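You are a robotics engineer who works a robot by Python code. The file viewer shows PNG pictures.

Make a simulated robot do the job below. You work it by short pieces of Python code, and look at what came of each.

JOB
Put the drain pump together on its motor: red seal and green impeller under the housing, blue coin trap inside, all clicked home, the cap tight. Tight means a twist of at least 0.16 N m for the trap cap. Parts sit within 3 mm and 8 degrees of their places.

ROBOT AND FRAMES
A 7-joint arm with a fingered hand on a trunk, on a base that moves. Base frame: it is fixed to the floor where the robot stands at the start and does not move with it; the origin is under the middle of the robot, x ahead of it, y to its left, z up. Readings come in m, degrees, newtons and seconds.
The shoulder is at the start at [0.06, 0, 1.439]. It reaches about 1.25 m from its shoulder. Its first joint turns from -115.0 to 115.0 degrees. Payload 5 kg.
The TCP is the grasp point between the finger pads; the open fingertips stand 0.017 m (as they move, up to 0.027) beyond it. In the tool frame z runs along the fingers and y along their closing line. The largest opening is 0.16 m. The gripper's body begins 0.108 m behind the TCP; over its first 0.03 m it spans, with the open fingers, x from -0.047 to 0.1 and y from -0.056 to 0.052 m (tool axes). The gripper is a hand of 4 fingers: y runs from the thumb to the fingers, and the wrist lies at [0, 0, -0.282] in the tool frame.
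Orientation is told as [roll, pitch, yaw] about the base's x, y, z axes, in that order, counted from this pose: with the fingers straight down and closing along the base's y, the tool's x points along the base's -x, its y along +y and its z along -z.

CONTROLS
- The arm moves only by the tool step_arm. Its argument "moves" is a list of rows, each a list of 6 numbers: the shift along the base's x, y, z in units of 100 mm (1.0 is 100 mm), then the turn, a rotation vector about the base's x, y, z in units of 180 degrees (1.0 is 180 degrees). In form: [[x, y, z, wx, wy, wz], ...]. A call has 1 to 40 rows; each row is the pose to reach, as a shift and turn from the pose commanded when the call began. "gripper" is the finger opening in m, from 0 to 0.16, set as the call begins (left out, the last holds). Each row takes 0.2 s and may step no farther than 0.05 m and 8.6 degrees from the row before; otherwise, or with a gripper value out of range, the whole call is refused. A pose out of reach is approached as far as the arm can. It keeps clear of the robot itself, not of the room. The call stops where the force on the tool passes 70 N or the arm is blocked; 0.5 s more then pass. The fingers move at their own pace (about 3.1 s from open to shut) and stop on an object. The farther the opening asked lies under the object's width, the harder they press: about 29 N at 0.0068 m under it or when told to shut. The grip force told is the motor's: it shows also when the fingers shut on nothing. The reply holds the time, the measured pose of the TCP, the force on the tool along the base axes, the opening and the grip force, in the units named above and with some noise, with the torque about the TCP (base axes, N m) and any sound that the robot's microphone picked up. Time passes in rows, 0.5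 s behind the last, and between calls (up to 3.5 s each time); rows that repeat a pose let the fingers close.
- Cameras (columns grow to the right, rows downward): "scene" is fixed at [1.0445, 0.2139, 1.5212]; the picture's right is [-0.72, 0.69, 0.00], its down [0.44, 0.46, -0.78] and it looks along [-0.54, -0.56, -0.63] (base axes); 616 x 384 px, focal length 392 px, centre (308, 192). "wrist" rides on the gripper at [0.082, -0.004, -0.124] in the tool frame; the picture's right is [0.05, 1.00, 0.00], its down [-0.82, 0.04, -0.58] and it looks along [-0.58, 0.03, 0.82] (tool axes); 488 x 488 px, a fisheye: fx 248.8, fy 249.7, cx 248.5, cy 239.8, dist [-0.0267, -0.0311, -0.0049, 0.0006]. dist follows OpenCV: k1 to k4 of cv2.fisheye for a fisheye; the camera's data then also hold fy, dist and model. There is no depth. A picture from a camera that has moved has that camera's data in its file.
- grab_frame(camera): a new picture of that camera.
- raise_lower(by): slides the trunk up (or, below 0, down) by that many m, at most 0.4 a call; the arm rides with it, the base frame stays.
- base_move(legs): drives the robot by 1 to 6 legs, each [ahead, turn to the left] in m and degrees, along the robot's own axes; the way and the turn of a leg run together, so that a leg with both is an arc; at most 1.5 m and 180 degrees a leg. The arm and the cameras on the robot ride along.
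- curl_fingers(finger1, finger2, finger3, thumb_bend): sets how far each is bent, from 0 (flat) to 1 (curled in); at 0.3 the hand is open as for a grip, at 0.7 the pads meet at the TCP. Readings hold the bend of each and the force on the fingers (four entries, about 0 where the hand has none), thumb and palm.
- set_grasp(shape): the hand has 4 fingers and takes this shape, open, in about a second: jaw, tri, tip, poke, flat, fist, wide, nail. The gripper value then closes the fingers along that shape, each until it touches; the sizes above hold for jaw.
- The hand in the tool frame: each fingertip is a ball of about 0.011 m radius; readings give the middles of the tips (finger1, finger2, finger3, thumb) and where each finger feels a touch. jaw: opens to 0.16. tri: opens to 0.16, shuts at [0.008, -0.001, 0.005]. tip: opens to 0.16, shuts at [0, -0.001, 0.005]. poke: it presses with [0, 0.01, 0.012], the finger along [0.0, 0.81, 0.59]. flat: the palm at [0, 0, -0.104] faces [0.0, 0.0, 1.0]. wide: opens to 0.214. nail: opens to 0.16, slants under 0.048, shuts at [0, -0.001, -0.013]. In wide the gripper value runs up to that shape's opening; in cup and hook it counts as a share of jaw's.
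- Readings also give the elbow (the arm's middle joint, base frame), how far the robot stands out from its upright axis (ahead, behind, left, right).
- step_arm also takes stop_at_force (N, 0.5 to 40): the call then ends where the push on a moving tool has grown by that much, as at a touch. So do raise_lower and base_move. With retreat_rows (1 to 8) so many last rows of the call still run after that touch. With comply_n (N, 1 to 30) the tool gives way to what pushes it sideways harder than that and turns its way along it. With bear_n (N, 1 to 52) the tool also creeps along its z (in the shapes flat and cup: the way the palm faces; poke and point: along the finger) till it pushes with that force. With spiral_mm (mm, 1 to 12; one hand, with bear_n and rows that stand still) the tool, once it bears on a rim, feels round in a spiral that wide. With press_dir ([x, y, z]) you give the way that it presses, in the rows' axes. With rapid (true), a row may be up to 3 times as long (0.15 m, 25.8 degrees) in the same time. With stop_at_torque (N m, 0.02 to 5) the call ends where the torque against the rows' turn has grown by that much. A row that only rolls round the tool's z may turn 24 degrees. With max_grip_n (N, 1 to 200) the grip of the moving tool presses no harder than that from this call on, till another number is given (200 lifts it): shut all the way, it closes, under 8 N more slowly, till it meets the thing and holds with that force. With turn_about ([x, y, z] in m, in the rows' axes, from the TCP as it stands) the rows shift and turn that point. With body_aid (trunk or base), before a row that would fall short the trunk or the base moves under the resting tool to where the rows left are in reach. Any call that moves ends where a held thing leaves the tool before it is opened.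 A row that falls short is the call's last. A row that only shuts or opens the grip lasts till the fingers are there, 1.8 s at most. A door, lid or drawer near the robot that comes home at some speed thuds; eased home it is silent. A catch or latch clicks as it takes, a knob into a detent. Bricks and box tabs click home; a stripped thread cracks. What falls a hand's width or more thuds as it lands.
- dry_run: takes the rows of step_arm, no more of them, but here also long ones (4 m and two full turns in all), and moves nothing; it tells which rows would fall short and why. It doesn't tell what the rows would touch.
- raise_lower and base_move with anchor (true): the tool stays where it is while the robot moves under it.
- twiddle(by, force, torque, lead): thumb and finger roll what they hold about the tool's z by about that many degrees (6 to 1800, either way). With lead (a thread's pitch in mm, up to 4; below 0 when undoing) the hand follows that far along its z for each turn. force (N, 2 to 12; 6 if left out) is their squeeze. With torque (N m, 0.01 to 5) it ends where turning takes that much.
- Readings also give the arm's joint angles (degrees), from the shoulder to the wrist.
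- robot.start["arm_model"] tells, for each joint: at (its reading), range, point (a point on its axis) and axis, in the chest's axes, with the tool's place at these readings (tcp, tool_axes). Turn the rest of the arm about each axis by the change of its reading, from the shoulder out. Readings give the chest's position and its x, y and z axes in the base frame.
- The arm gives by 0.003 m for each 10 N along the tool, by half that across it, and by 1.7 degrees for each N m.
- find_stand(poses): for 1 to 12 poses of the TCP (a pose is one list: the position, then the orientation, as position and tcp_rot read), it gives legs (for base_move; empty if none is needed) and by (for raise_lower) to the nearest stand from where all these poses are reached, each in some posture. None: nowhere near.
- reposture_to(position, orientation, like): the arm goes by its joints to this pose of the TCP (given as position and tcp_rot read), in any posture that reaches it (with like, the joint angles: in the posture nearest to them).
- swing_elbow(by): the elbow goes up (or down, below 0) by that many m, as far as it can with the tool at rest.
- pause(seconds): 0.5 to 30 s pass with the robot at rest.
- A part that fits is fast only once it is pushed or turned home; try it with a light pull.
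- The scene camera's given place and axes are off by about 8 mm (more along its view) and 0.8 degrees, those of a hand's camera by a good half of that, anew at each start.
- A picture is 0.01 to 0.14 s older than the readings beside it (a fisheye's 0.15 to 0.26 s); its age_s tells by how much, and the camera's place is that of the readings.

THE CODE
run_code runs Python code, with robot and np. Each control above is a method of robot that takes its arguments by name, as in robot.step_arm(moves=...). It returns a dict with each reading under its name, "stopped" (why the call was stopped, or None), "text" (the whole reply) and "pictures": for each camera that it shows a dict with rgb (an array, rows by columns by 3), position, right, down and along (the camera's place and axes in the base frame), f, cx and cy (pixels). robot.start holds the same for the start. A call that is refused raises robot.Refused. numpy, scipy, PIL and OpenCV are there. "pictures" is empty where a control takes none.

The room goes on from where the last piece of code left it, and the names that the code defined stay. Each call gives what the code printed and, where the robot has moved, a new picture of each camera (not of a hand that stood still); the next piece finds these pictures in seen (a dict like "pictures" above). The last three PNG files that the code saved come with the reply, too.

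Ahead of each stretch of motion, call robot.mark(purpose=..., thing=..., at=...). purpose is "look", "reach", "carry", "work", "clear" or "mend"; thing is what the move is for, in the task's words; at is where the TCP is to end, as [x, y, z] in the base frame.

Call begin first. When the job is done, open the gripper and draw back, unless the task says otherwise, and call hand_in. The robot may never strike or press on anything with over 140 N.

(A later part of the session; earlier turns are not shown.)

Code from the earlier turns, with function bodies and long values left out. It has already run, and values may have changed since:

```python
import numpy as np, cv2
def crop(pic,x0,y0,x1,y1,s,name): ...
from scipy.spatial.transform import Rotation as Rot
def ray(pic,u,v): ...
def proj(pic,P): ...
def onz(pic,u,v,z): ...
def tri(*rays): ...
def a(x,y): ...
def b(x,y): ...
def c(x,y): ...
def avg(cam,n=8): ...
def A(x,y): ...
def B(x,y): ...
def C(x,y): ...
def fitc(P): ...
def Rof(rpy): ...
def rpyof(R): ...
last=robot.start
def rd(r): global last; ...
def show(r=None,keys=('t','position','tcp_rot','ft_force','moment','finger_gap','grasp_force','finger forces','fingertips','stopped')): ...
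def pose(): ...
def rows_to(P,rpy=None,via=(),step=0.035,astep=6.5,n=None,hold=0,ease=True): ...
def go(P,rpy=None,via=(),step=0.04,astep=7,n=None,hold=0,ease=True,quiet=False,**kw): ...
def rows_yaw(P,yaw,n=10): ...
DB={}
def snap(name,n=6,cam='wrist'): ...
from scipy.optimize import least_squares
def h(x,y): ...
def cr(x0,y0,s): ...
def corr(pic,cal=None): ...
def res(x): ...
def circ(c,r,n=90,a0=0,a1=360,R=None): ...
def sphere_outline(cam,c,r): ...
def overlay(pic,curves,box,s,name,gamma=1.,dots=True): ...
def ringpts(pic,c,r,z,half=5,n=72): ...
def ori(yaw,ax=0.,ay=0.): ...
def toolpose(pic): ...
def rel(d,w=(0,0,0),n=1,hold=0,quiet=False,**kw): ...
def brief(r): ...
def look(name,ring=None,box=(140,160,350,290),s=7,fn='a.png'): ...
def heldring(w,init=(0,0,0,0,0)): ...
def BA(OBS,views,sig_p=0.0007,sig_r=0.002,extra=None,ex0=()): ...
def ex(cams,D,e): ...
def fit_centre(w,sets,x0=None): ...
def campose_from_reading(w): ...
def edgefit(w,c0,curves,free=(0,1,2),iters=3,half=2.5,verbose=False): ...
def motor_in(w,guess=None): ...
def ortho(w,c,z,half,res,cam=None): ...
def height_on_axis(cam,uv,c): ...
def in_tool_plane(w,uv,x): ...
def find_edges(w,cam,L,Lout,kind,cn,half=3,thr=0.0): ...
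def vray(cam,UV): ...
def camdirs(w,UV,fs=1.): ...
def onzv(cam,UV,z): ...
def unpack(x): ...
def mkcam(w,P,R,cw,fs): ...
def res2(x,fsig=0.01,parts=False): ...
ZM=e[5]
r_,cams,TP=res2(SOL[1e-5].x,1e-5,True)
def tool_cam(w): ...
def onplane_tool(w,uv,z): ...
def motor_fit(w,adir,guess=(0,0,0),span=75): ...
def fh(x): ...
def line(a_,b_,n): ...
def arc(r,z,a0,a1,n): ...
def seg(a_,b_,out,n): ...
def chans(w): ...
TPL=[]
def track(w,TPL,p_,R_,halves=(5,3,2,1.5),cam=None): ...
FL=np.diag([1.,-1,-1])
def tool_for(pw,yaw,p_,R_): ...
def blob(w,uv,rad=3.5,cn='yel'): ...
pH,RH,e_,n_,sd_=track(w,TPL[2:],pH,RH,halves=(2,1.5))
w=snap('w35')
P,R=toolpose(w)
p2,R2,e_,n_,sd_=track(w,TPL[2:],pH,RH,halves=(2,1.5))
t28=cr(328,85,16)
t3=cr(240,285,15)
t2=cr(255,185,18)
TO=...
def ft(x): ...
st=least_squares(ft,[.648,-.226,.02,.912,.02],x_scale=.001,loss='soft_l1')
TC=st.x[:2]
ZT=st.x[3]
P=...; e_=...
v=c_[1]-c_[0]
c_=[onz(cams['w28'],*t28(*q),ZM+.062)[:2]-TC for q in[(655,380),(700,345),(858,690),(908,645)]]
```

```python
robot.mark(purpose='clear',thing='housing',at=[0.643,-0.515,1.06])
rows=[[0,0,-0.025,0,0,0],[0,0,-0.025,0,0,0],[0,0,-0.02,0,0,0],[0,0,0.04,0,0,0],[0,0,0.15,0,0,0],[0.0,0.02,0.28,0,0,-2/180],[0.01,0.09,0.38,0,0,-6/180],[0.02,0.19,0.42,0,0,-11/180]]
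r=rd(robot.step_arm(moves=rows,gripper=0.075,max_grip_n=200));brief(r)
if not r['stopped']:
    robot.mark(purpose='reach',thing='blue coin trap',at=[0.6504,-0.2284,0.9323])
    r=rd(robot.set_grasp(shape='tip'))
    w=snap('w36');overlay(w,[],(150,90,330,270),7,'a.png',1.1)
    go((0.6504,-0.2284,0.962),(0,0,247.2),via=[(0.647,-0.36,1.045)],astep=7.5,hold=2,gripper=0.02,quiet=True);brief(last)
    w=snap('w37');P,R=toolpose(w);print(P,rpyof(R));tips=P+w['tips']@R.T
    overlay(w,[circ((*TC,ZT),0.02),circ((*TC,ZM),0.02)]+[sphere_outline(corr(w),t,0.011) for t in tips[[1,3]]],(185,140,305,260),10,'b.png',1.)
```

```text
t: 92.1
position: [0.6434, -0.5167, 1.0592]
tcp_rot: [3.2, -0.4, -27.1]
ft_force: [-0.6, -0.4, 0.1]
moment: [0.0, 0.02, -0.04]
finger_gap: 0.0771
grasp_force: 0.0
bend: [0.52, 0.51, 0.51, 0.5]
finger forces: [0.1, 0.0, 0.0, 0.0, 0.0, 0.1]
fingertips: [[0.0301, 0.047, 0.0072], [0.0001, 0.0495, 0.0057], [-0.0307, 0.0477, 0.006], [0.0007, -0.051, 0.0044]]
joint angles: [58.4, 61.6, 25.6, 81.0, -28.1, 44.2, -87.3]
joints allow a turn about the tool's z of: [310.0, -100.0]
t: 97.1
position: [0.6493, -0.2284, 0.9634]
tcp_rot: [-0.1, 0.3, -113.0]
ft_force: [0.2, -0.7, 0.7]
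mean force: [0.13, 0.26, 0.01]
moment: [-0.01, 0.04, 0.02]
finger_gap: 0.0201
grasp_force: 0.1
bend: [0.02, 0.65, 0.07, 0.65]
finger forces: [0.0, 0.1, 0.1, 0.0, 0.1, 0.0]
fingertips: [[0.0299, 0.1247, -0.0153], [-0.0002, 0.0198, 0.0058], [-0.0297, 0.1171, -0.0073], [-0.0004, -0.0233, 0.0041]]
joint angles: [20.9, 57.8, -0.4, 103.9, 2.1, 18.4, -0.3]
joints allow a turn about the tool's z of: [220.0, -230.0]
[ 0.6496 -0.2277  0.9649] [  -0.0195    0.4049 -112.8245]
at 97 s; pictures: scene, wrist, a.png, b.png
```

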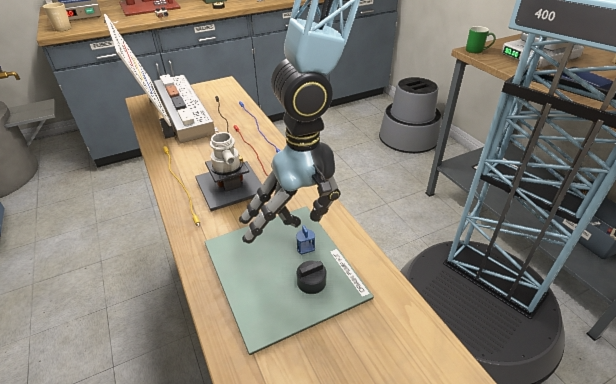

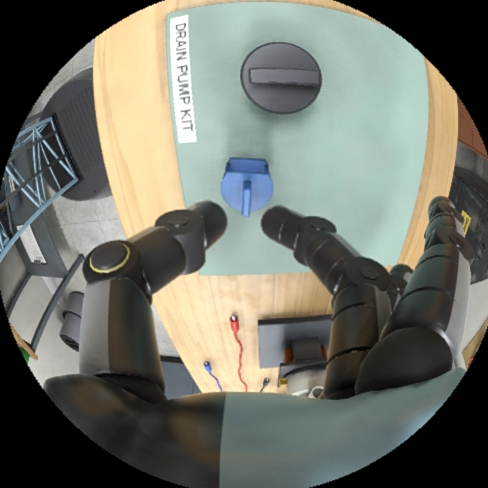

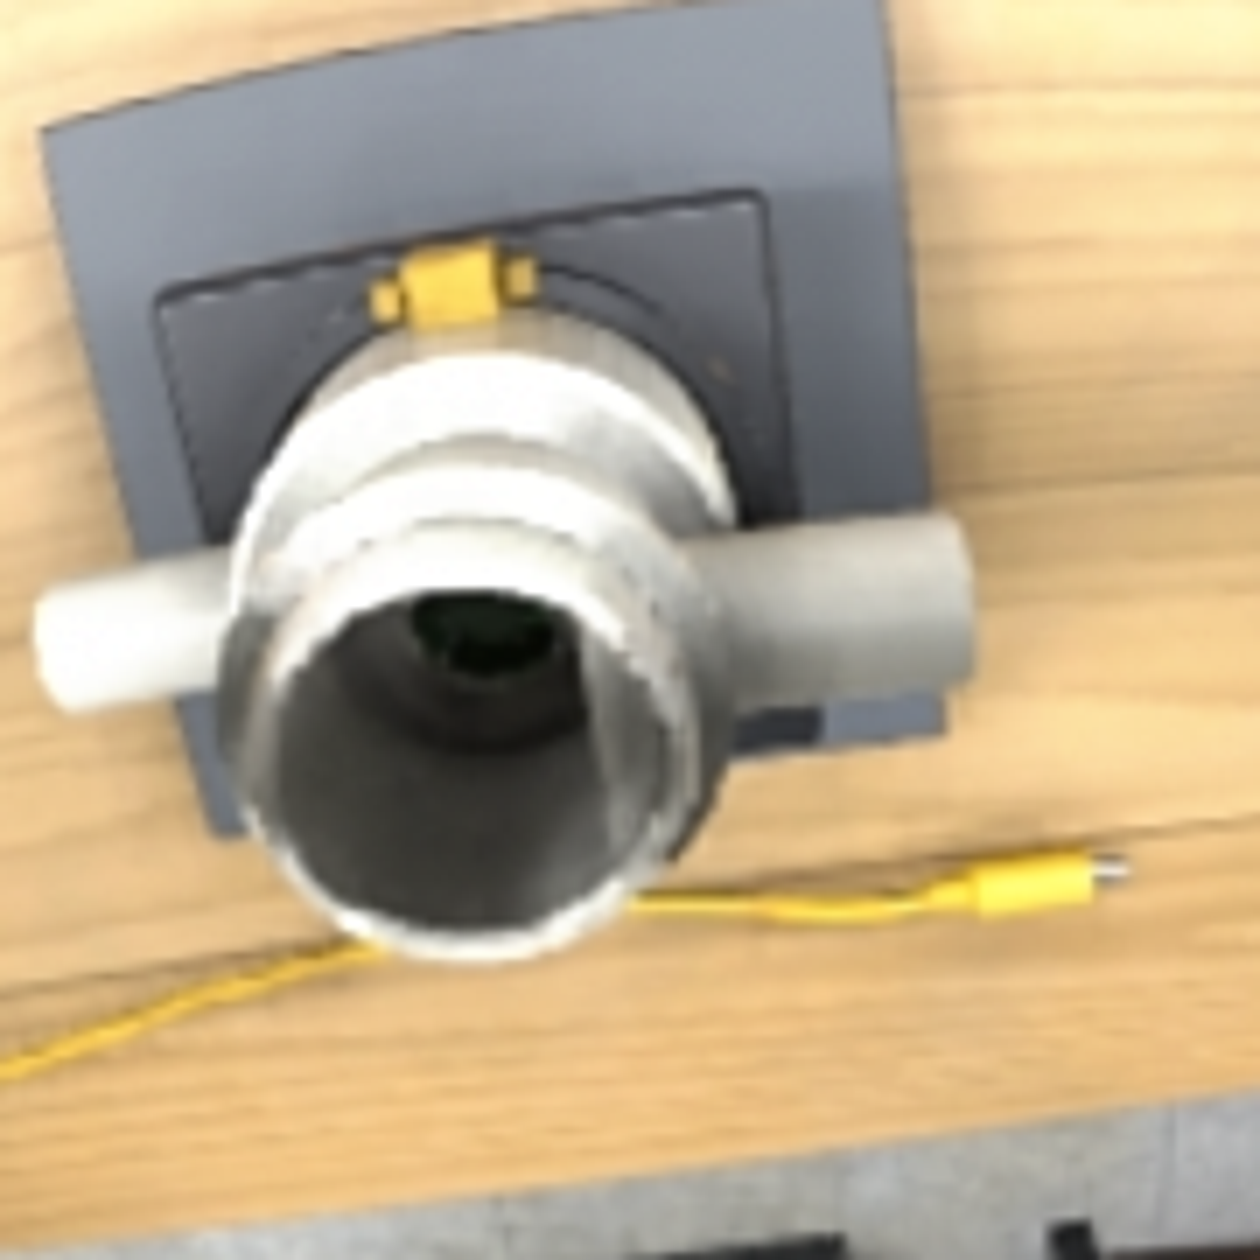

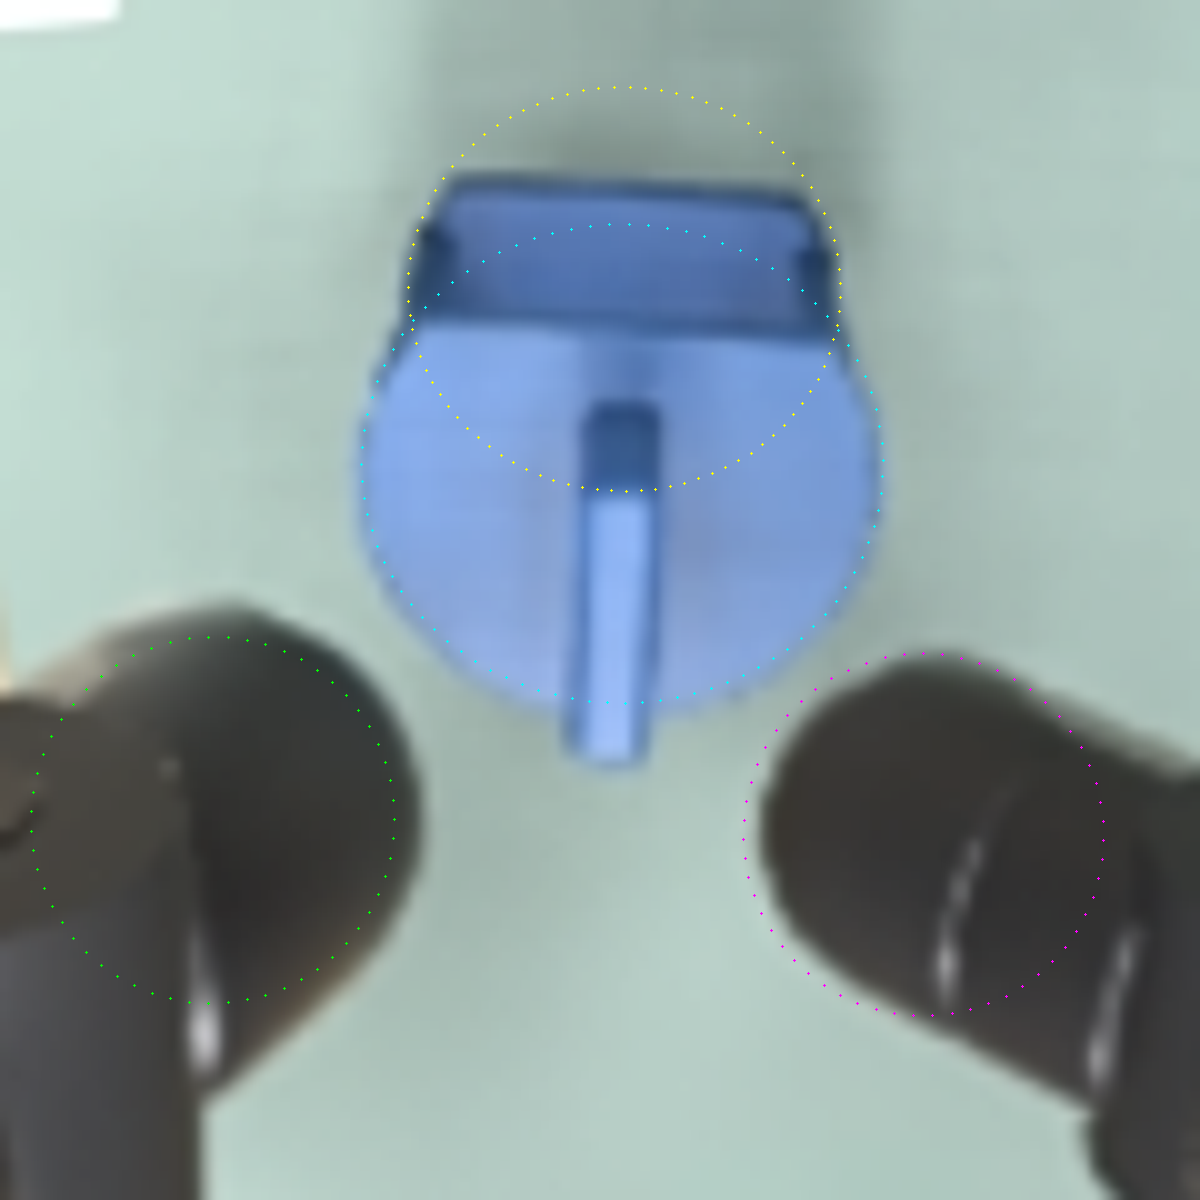

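```python
a37=cr(185,140,10);w=DB['w37'];cam=corr(w);P,R=toolpose(w)
top=fitc([onz(cam,*a37(*q),ZT) for q in[(400,355),(357,470),(390,595),(470,678),(545,712),(700,705),(800,645),(870,540),(885,460),(860,375)]]);print(top)
fl_=np.array([onz(cam,*a37(*q),ZT) for q in[(430,323),(830,342)]]);fb=np.array([onz(cam,*a37(*q),ZM) for q in[(460,174),(795,192)]])
for f_ in(fl_,fb):
    v=f_[1]-f_[0];an=np.arctan2(v[1],v[0])+np.pi/2;print(np.degrees(an),(f_.mean(0)[:2]-top[0])@[np.cos(an),np.sin(an)])
tb=np.array([onz(cam,*a37(*q),ZM+.0615) for q in[(620,497),(608,768)]]);print((tb-P)@R,(np.r_[top[0],ZT]-P)@R,rpyof(R))
```

```text
(array([ 0.651 , -0.2267]), np.float64(0.020169464804034625), np.float64(0.0002764664129242355))
67.34517077849162 0.012837760151495152
66.98017473389439 0.01220219606327427
[[ 0.0082  0.0007  0.0351]
 [-0.0133  0.0009  0.0349]] [0.0012 0.0009 0.0531] [  -0.0195    0.4049 -112.8245]
at 97 s; pictures: none, as the robot has not moved
```

```python
d=R@np.array([0.0002,0.0012,0]);d[2]=-0.032
wv=Rot.from_matrix(Rof((0,0,247.2))@Rof((-0.06,0.33,-112.9)).T).as_rotvec(degrees=True)
rows=[[*(d*10*np.array([min(1,t*2),min(1,t*2),t])),*(wv/180*min(1,t*2))] for t in(0.2,0.45,0.7,0.9,1.0,1.0)]
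r=rd(robot.step_arm(moves=[[float(v) for v in q] for q in rows],gripper=0.014));brief(r)
w=snap('w38');overlay(w,[],(185,150,305,270),10,'a.png',1.)
rel((0,0,0),n=1,hold=2,gripper=0.0,max_grip_n=14)
w=snap('w39');overlay(w,[],(185,150,305,270),10,'b.png',1.)
```

```text
t: 98.8
position: [0.6499, -0.228, 0.9311]
tcp_rot: [-0.2, -0.1, -112.9]
ft_force: [0.2, 0.4, 0.4]
moment: [-0.01, -0.01, -0.04]
finger_gap: 0.0136
grasp_force: 0.0
bend: [0.02, 0.66, 0.02, 0.67]
finger forces: [0.1, 0.0, 0.0, 0.1, 0.1, 0.1]
fingertips: [[0.0297, 0.1227, -0.0136], [0.0003, 0.0181, 0.0058], [-0.0304, 0.1254, -0.0155], [-0.0006, -0.0198, 0.0037]]
joint angles: [20.3, 61.3, -0.9, 101.9, 2.2, 17.1, 0.1]
joints allow a turn about the tool's z of: [220.0, -230.0]
t: 100.7
position: [0.65, -0.228, 0.931]
tcp_rot: [-0.2, -0.1, -112.9]
ft_force: [0.1, 0.3, -0.4]
mean force: [-0.11, -0.17, -0.11]
moment: [0.01, 0.0, 0.01]
finger_gap: 0.0013
grasp_force: 14.1
bend: [0.2, 0.7, 0.21, 0.69]
finger forces: [0.0, 12.8, 0.0, 0.0, 13.2, 0.0]
fingertips: [[0.0296, 0.1033, 0.0007], [0.0001, 0.0107, 0.0059], [-0.0296, 0.1017, 0.0012], [0.0, -0.0134, 0.0038]]
touch: [-, [0.0004, 0.0033, 0.0058], -, [0.0003, -0.0028, 0.0046]]
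joint angles: [20.3, 61.3, -0.9, 101.9, 2.2, 17.1, 0.1]
joints allow a turn about the tool's z of: [220.0, -230.0]
at 101 s; pictures: scene, wrist, a.png, b.png
```

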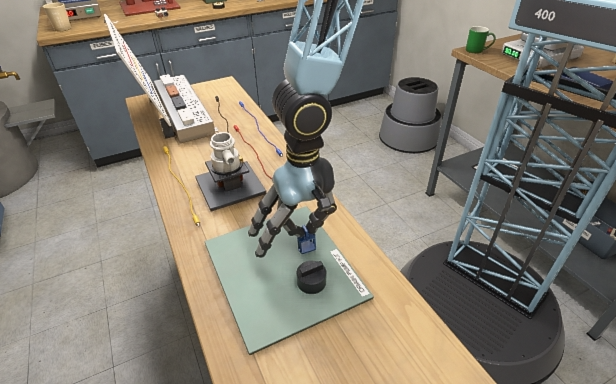

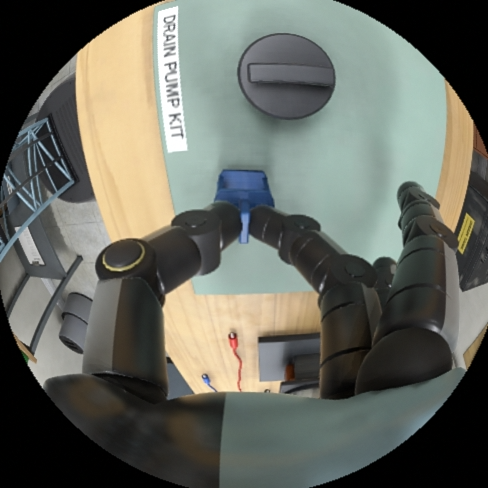

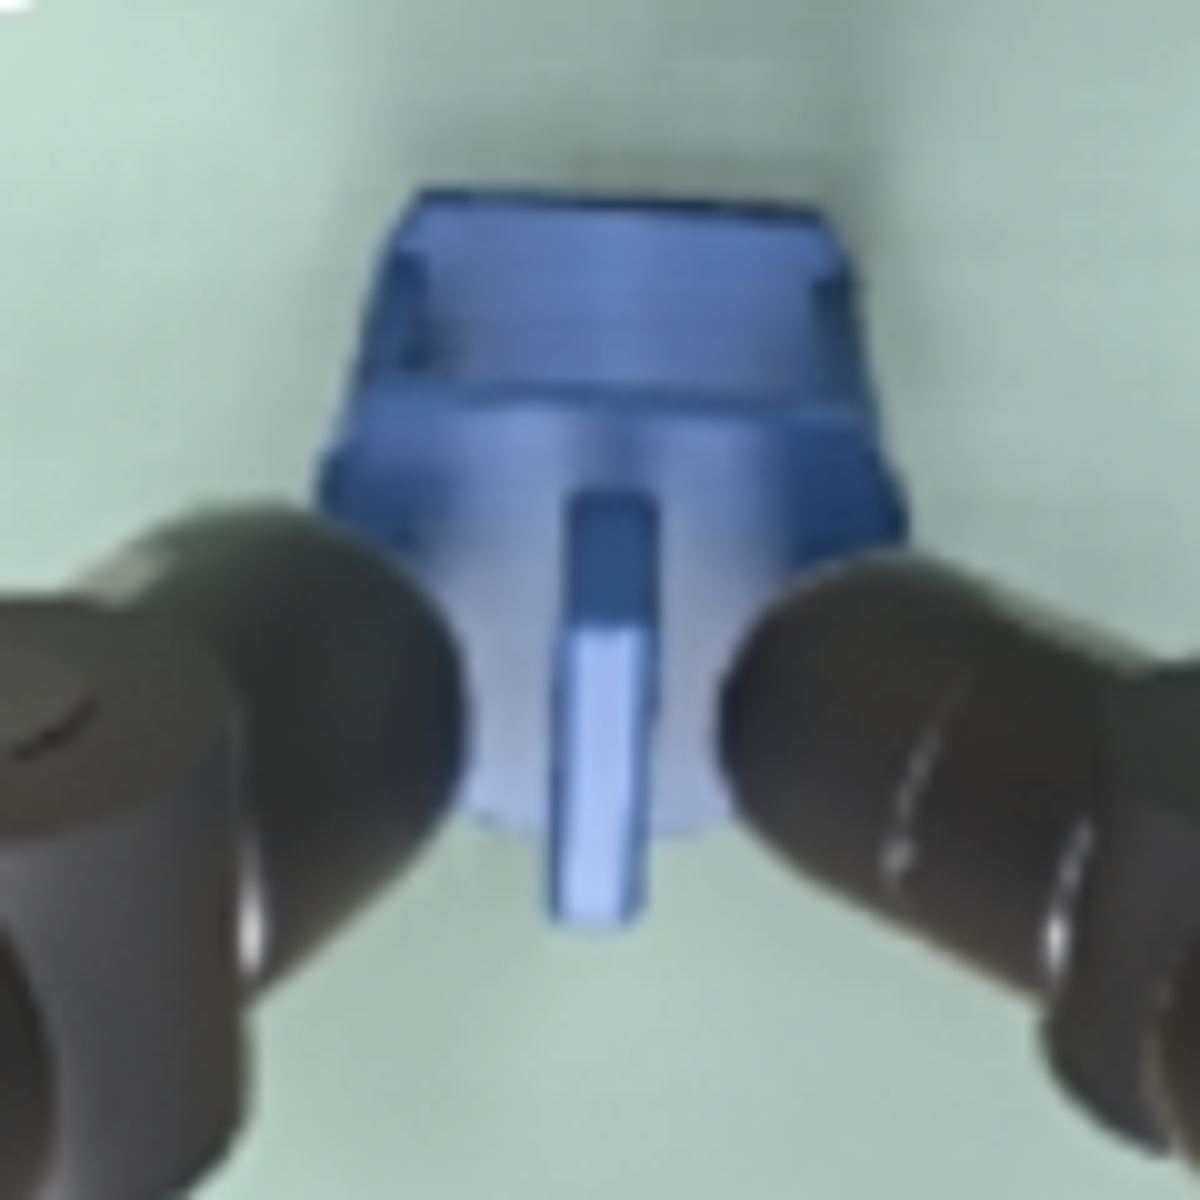

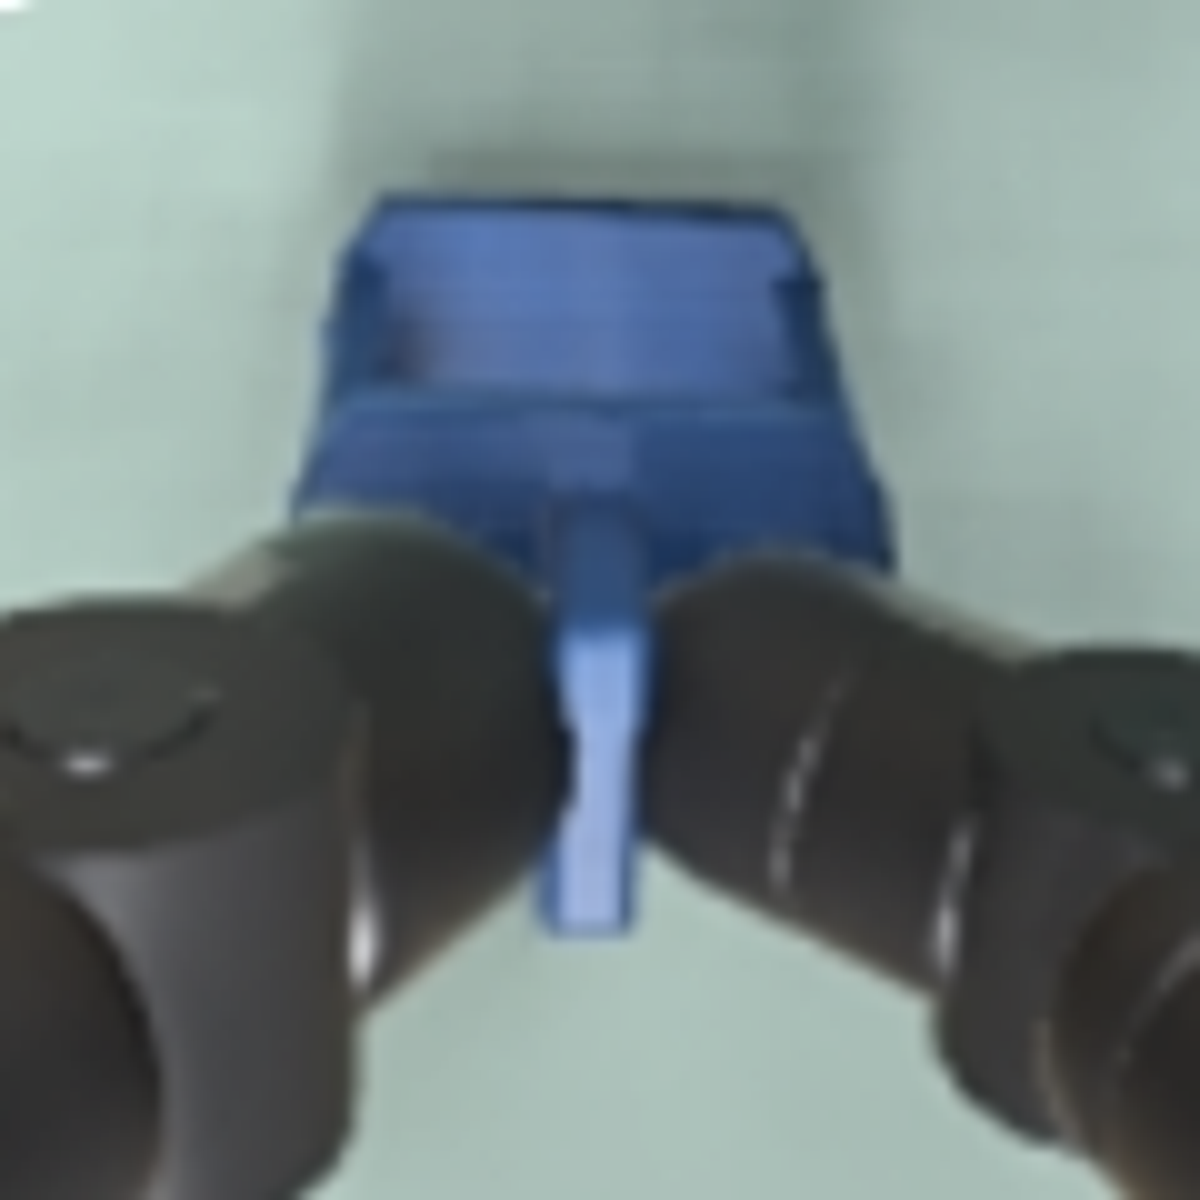

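```python
def make_tpl(w,H0,RH0,HM,half=2.5):
    cam=corr(w);T=[]
    for (L,Lo),kind,cn in HM:
        e=find_edges(w,cam,H0+L@RH0.T,H0+Lo@RH0.T,kind,cn,half=half,thr=1.5)
        print(len(L),len(e),end=' | ')
        if len(e):T.append((np.array([(onz(cam,*q[0],H0[2]+L[0,2])-H0)@RH0 for q in e]),np.array([(onz(cam,*(q[0]+q[1]*.7),H0[2]+L[0,2])-H0)@RH0 for q in e]),kind,cn))
    return T
a38=cr(185,150,10);w=DB['w38'];cam=corr(w);P38,R38=toolpose(w)
# height of this picture's frame from the lid's known width
u_=np.array([np.cos(np.radians(67.2)),np.sin(np.radians(67.2))])
fb=np.array([onz(cam,*a38(*q),ZM) for q in[(420,187),(822,210)]]);ft_=np.array([onz(cam,*a38(*q),ZT) for q in[(375,400),(865,420)]]);bk=onz(cam,*a38(680,833),ZT)
tb=np.array([onz(cam,*a38(*q),ZM+.0615) for q in[(605,628),(593,925)]])
print(fb.mean(0)[:2]-0.0125*u_,ft_.mean(0)[:2]-0.0125*u_,tb.mean(0)[:2]+0.0038*u_,np.linalg.norm(fb[1]-fb[0]),np.linalg.norm(tb[1]-tb[0]))
T0=np.r_[(fb.mean(0)[:2]+ft_.mean(0)[:2])/2-0.0125*u_,ZM];RT0=Rot.from_euler('z',67.2,degrees=True).as_matrix()
TM=[(seg((.0125,-.012,0),(.0125,.012,0),(1,0,0),14),'+','g'),(arc(.0198,0,54,72,5),'+','g'),(arc(.0198,0,-72,-54,5),'+','g'),
    (arc(.0201,.0434,56,72,5),'+','g'),(arc(.0201,.0434,-76,-56,5),'+','g'),
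    (seg((-.0135,.0025,.0615),(-.009,.0025,.0615),(0,1,0),5),'-','blue'),(seg((-.0135,-.0025,.0615),(-.009,-.0025,.0615),(0,-1,0),5),'-','blue'),
    (seg((-.0145,-.001,.0615),(-.0145,.001,.0615),(-1,0,0),4),'-','blue'),(seg((.007,-.001,.0615),(.007,.001,.0615),(1,0,0),4),'-','g')]
TT=make_tpl(w,T0,RT0,TM,half=2)
pT=R38.T@(T0-P38);RT=R38.T@RT0
for k in('w38','w39'):
    pT,RT,e_,n_,sd_=track(DB[k],TT,pT,RT,halves=(6,3,2,1.5) if k=='w39' else (1.5,));print('\n',k,pT,Rot.from_matrix(RT@FL).as_rotvec(degrees=True),e_,n_,np.degrees(sd_[3:]))
w=DB['w39'];P,R=toolpose(w);overlay(w,[P+(pT+t[0]@RT.T)@R.T for t in TT],(185,150,305,270),10,'a.png',1.)
w=DB['w36'];cam=corr(w);a36=cr(150,90,7)
print('bore',fitc([onz(cam,*a36(*q),1.015) for q in[(470,590),(350,615),(280,690),(262,780),(305,870),(400,925),(490,930),(600,895),(670,810),(680,730),(630,650),(560,602)]]))
```

```text
[ 0.6508 -0.2281] [ 0.6514 -0.2274] [ 0.6511 -0.2273] 0.03169683219789786 0.020945774903282904
14 14 | 5 5 | 5 5 | 5 5 | 5 5 | 5 5 | 5 5 | 4 4 | 4 4 | 
 w38 [0.001  0.0005 0.0636] [-0.1915  0.0171  0.029 ] 0.003884692508865216 52 [0.1037 0.1079 0.3286]

 w39 [ 0.0012 -0.0025  0.0618] [ 2.0336 -0.2075 -0.7625] 0.10291523759730267 52 [0.1264 0.1423 0.4173]
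bore (array([ 0.6395, -0.5345]), np.float64(0.02164514493869419), np.float64(0.0007867084928476257))
at 101 s; pictures: a.png
```

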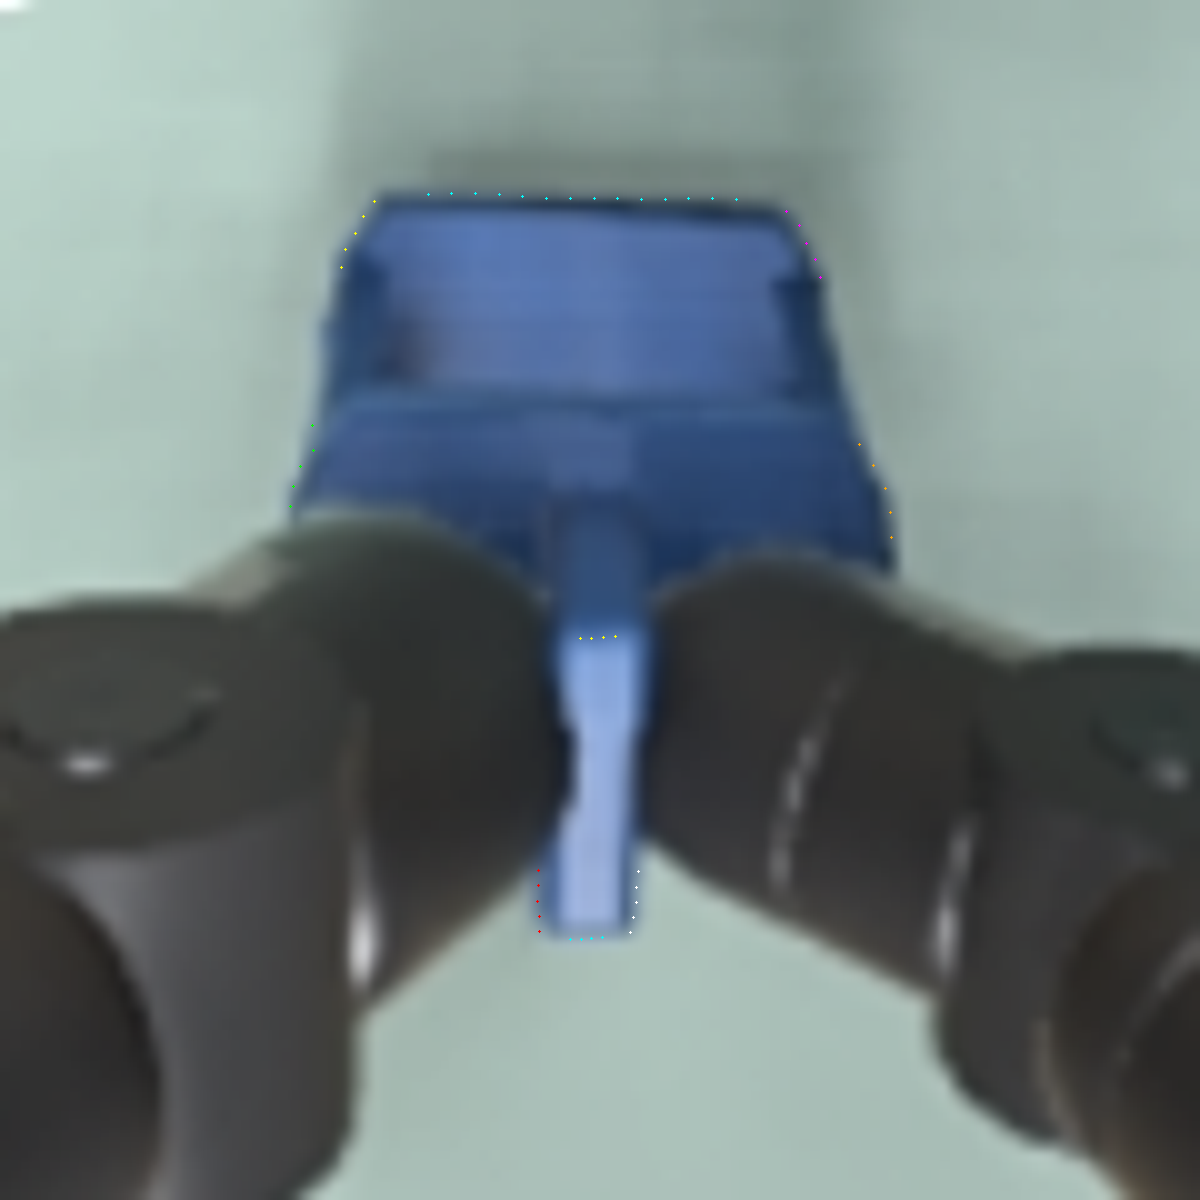

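```python
robot.mark(purpose='carry',thing='blue coin trap',at=[0.6395,-0.5343,1.028])
BORE=np.array([0.6396,-0.5342])
Pt,Rt=tool_for((*BORE,1.031),73.2,pT,RT);print(Pt,rpyof(Rt))
go(Pt,rpyof(Rt),via=[(0.649,-0.238,0.985),(0.646,-0.31,1.07),(0.642,-0.45,1.112)],step=0.035,hold=2,quiet=True);brief(last)
w=snap('w40');P,R=toolpose(w);print(P,rpyof(R))
overlay(w,[circ((*BORE,1.015),.0213),circ((*BORE,1.015),.0246)]+[P+(pT+t[0]@RT.T)@R.T for t in TT],(185,130,305,260),10,'a.png',1.)
s_=snap('s40',cam='scene');crop(s_,190,85,270,175,12,'b.png')
```

```text
[ 0.6395 -0.5357  1.0928] [   2.0322    0.221  -107.5587]
t: 104.5
position: [0.64, -0.5353, 1.0922]
tcp_rot: [1.9, 0.1, -107.3]
ft_force: [-0.6, -0.1, 0.4]
mean force: [0.31, -0.16, -0.39]
moment: [-0.01, 0.0, -0.03]
finger_gap: 0.0014
grasp_force: 14.2
bend: [0.27, 0.7, 0.26, 0.69]
finger forces: [0.0, 12.6, 0.0, 0.0, 13.1, 0.0]
fingertips: [[0.0298, 0.0947, 0.0051], [0.0001, 0.0107, 0.0059], [-0.0302, 0.0959, 0.0043], [0.0, -0.0134, 0.0038]]
touch: [-, [0.0004, 0.0029, 0.0063], -, [-0.0001, -0.0024, 0.0053]]
joint angles: [45.3, 55.9, 3.6, 81.5, -3.1, 41.1, -23.5]
joints allow a turn about the tool's z of: [230.0, -180.0]
[ 0.6405 -0.5353  1.093 ] [   1.8855    0.19   -107.469 ]
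at 105 s; pictures: scene, wrist, a.png, b.png
```

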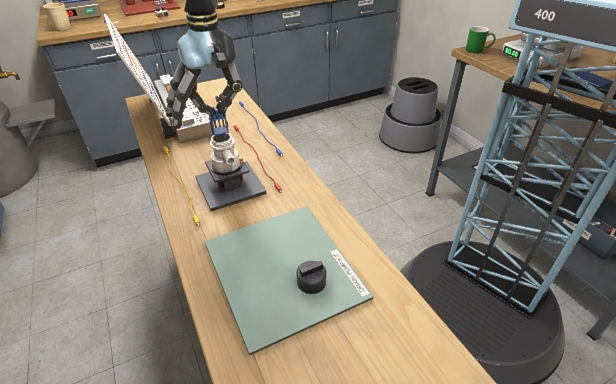

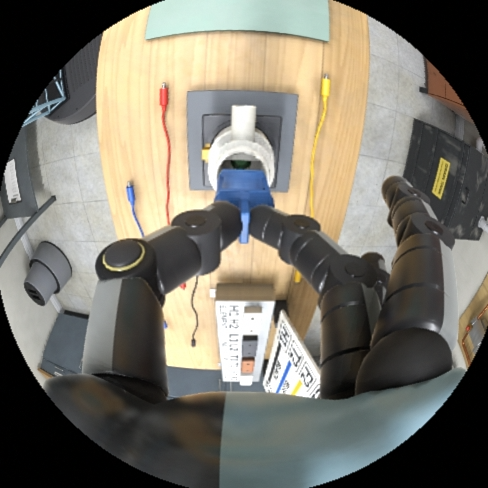

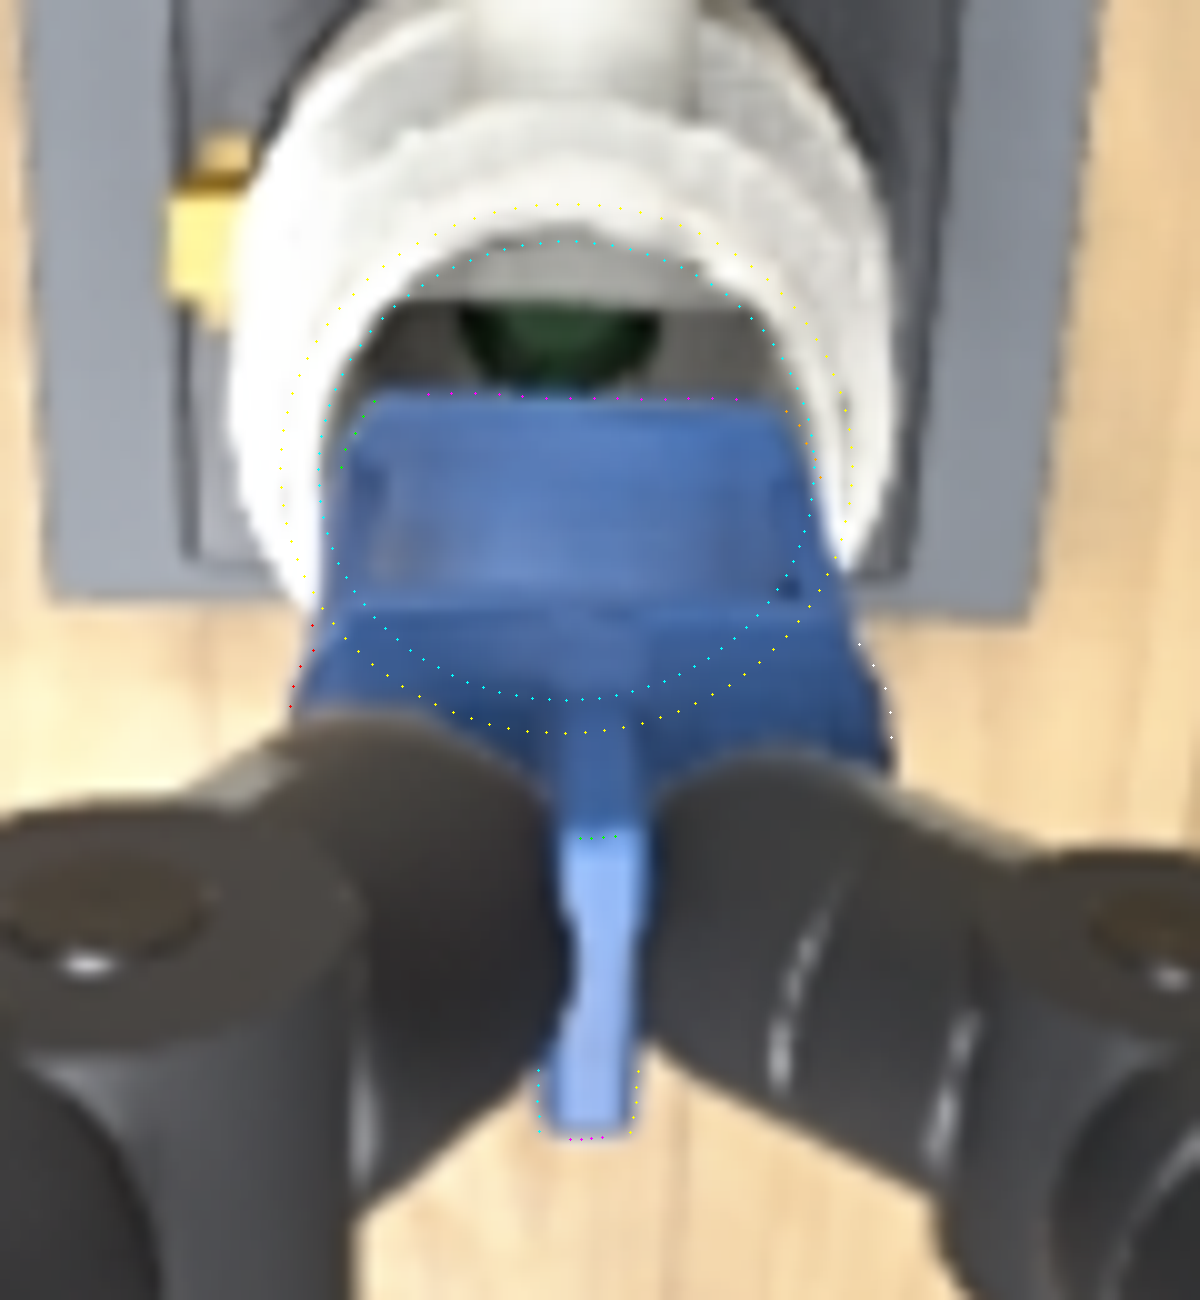

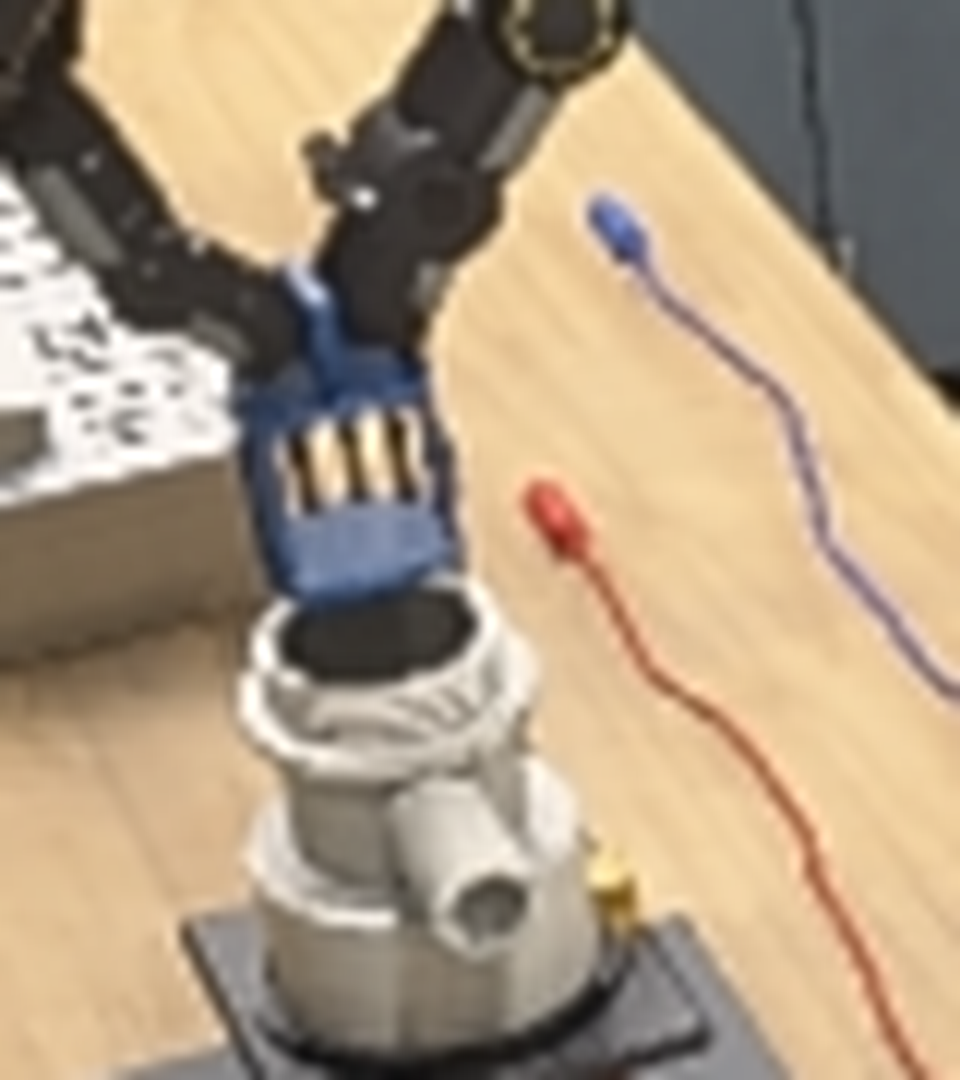

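```python
a40=cr(185,130,10);w=DB['w40'];cam=corr(w);P,R=toolpose(w)
bo=fitc([onz(cam,*a40(*q),1.015) for q in[(322,450),(340,365),(390,290),(470,243),(560,225),(660,243),(745,295),(795,380),(815,460)]]);print('bore',bo)
f_=np.array([onz(cam,*a40(*q),1.0135) for q in[(395,303),(745,312)]]);v=f_[1]-f_[0];an=np.arctan2(v[1],v[0])+np.pi/2;print('flat',np.degrees(an),(f_.mean(0)[:2]-bo[0])@[np.cos(an),np.sin(an)],f_.mean(0))
fb=np.array([onz(cam,*a40(*q),(P+R@pT)[2]) for q in[(378,397),(782,405)]]);v=fb[1]-fb[0];an=np.arctan2(v[1],v[0])+np.pi/2;print('trap flat',np.degrees(an),fb.mean(0))
print('trap bottom',P+R@pT,Rot.from_matrix(R@RT).as_euler('xyz',degrees=True))
```

```text
bore (array([ 0.64  , -0.5325]), np.float64(0.021071326035722822), np.float64(0.00019341777873790788))
flat 73.13547381358603 0.013454522870066528 [ 0.6438 -0.5196  1.0135]
trap flat 73.49883557338745 [ 0.6438 -0.5221  1.0312]
trap bottom [ 0.6405 -0.5338  1.0312] [ 0.1471  0.0291 73.2902]
at 105 s; pictures: none, as the robot has not moved
```

```python
rows=[[-0.003*min(1,i/2),0.012*min(1,i/2),-0.05*i,0,0,0] for i in range(1,16)]
r=rd(robot.step_arm(moves=rows,stop_at_force=4));brief(r)
w=snap('w41');P,R=toolpose(w);print(P,rpyof(R),'trap bottom',P+R@pT)
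overlay(w,[circ((*BORE,1.015),.0213),circ((*BORE,1.015),.0246)],(185,150,305,270),10,'a.png',1.)
s_=snap('s41',cam='scene');crop(s_,190,105,270,185,12,'b.png')
```

```text
t: 106.1
position: [0.6406, -0.534, 1.0763]
tcp_rot: [1.9, 0.1, -107.3]
ft_force: [0.2, 0.2, 1.0]
moment: [-0.01, 0.0, -0.02]
finger_gap: 0.0021
grasp_force: 14.6
bend: [0.27, 0.7, 0.26, 0.69]
finger forces: [0.1, 13.7, 0.1, 0.1, 16.6, 0.0]
fingertips: [[0.0298, 0.0947, 0.0051], [0.0001, 0.0107, 0.0059], [-0.0302, 0.0959, 0.0043], [0.0001, -0.0123, 0.0028]]
touch: [-, [0.0003, 0.0031, 0.0061], -, [0.0011, -0.0043, 0.0059]]
joint angles: [45.2, 57.2, 3.5, 81.4, -3.1, 39.9, -23.5]
joints allow a turn about the tool's z of: [240.0, -180.0]
stopped in row 5: the force on the tool changed by as much as was asked; the commanded pose now lies on the row's line, as far along as the tool got
STOP: stopped in row 5: the force on the tool changed by as much as was asked; the commanded pose now lies on the row's line, as far along as the tool got
[ 0.6403 -0.5336  1.0747] [   1.9216    0.2363 -107.4117] trap bottom [ 0.6403 -0.5321  1.0129]
at 106 s; pictures: scene, wrist, a.png, b.png
```

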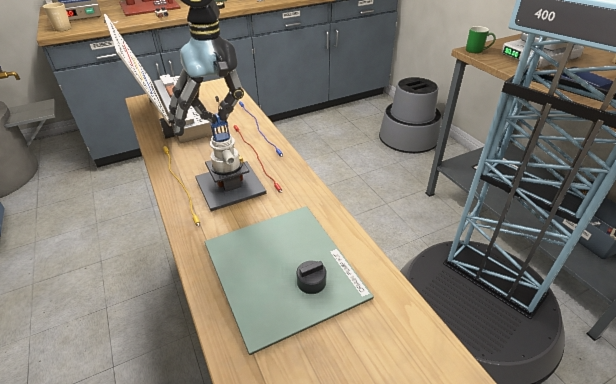

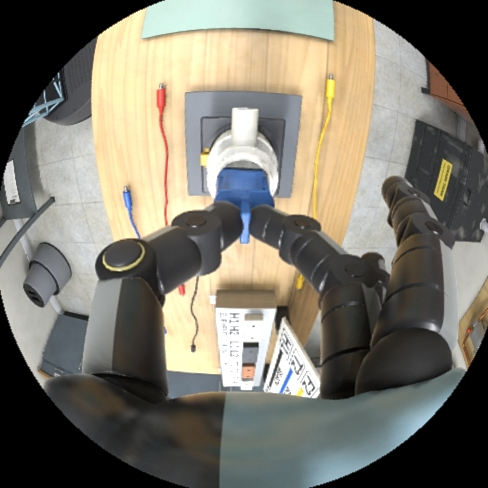

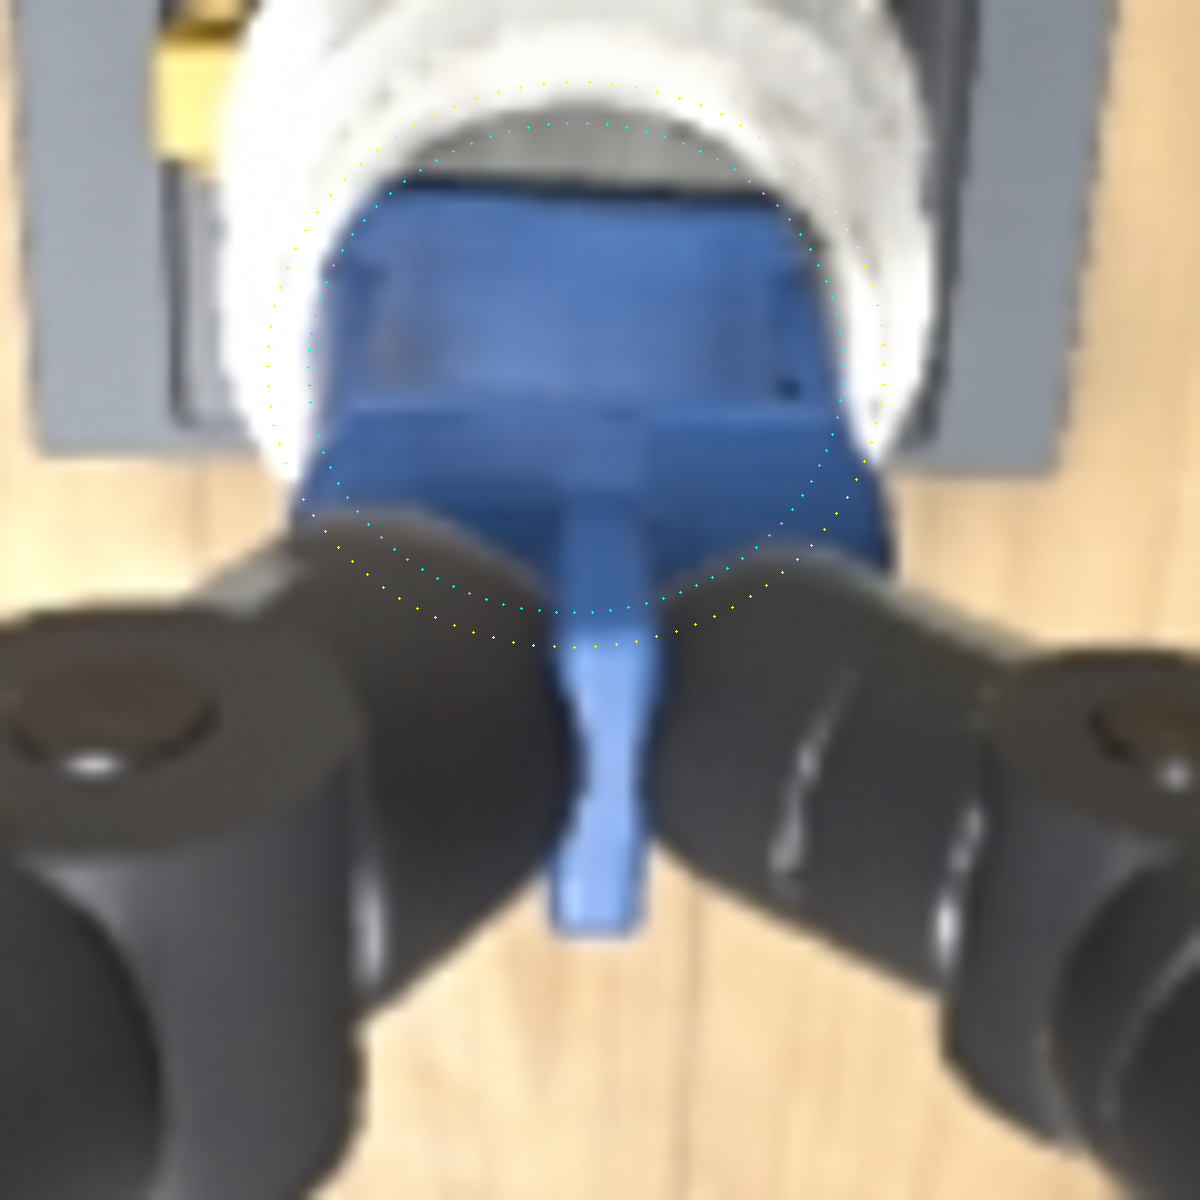

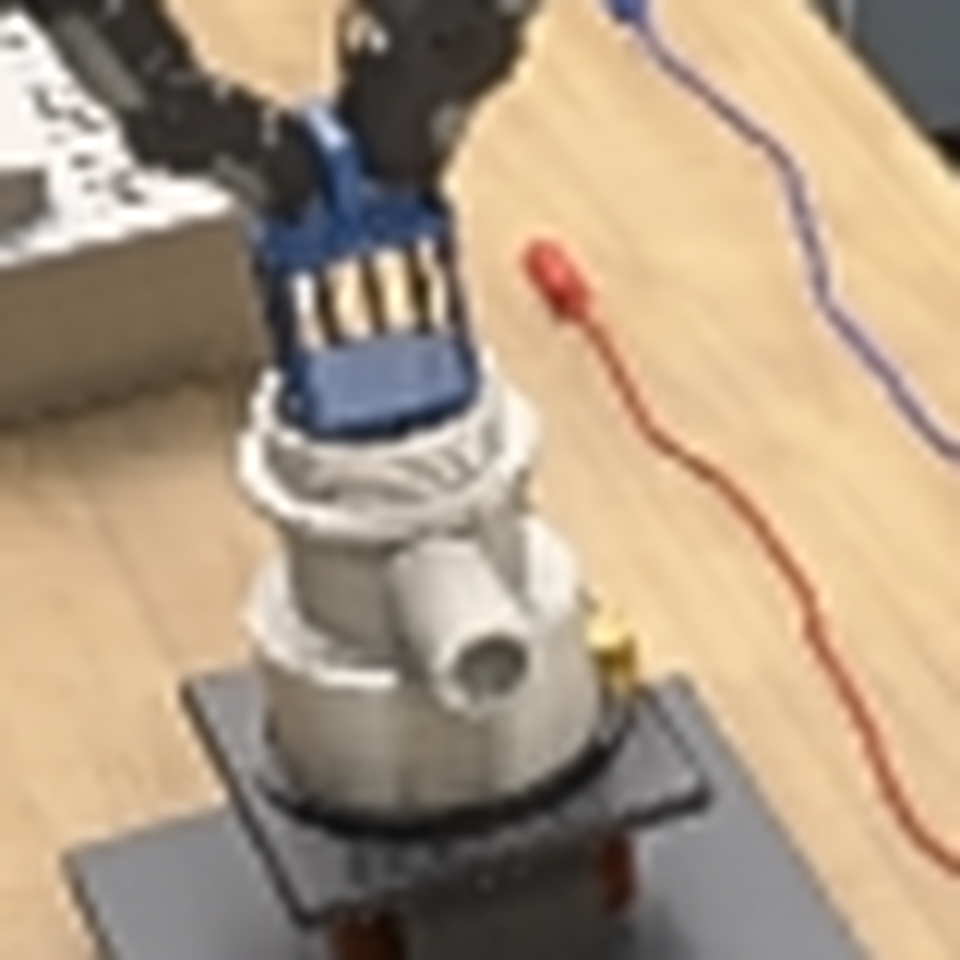

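```python
robot.mark(purpose='carry',thing='blue coin trap',at=[0.641,-0.5343,1.028])
d=R@np.array([0.0001,0.0009,0])*10
rows=[[d[0]*.5,d[1]*.5,0.012,0,0,0],[d[0],d[1],0.008,0,0,0]]+[[d[0],d[1],z,0,0,0] for z in(-0.01,-0.03,-0.06,-0.1,-0.15,-0.2,-0.25,-0.3,-0.35,-0.4,-0.44,-0.47,-0.5,-0.53,-0.56,-0.59)]
r=rd(robot.step_arm(moves=[[float(v) for v in q] for q in rows],stop_at_force=4));brief(r)
w=snap('w42');P,R=toolpose(w);print(P,rpyof(R),'trap bottom',P+R@pT)
overlay(w,[circ((*BORE,1.015),.0213),circ((*BORE,1.015),.0246)],(185,150,305,270),10,'a.png',1.)
s_=snap('s42',cam='scene');crop(s_,190,105,270,185,12,'b.png')
```

```text
t: 107.6
position: [0.6411, -0.5344, 1.0768]
tcp_rot: [1.9, 0.1, -107.3]
ft_force: [0.0, -0.5, 0.8]
moment: [0.01, -0.03, 0.02]
finger_gap: 0.0023
grasp_force: 14.1
bend: [0.27, 0.7, 0.26, 0.69]
finger forces: [0.0, 14.2, 0.1, 0.0, 16.7, 0.0]
fingertips: [[0.0298, 0.0947, 0.0051], [0.0001, 0.0107, 0.0059], [-0.0302, 0.0959, 0.0043], [0.0001, -0.0123, 0.0028]]
touch: [-, [-0.0001, 0.0036, 0.0059], -, [0.0013, -0.0043, 0.0056]]
joint angles: [45.2, 57.2, 3.5, 81.3, -3.1, 39.9, -23.5]
joints allow a turn about the tool's z of: [230.0, -180.0]
stopped in row 5: the force on the tool changed by as much as was asked; the commanded pose now lies on the row's line, as far along as the tool got
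STOP: stopped in row 5: the force on the tool changed by as much as was asked; the commanded pose now lies on the row's line, as far along as the tool got
[ 0.6409 -0.534   1.0752] [   1.9661    0.2377 -107.4108] trap bottom [ 0.6409 -0.5325  1.0134]
at 108 s; pictures: scene, wrist, a.png, b.png
```

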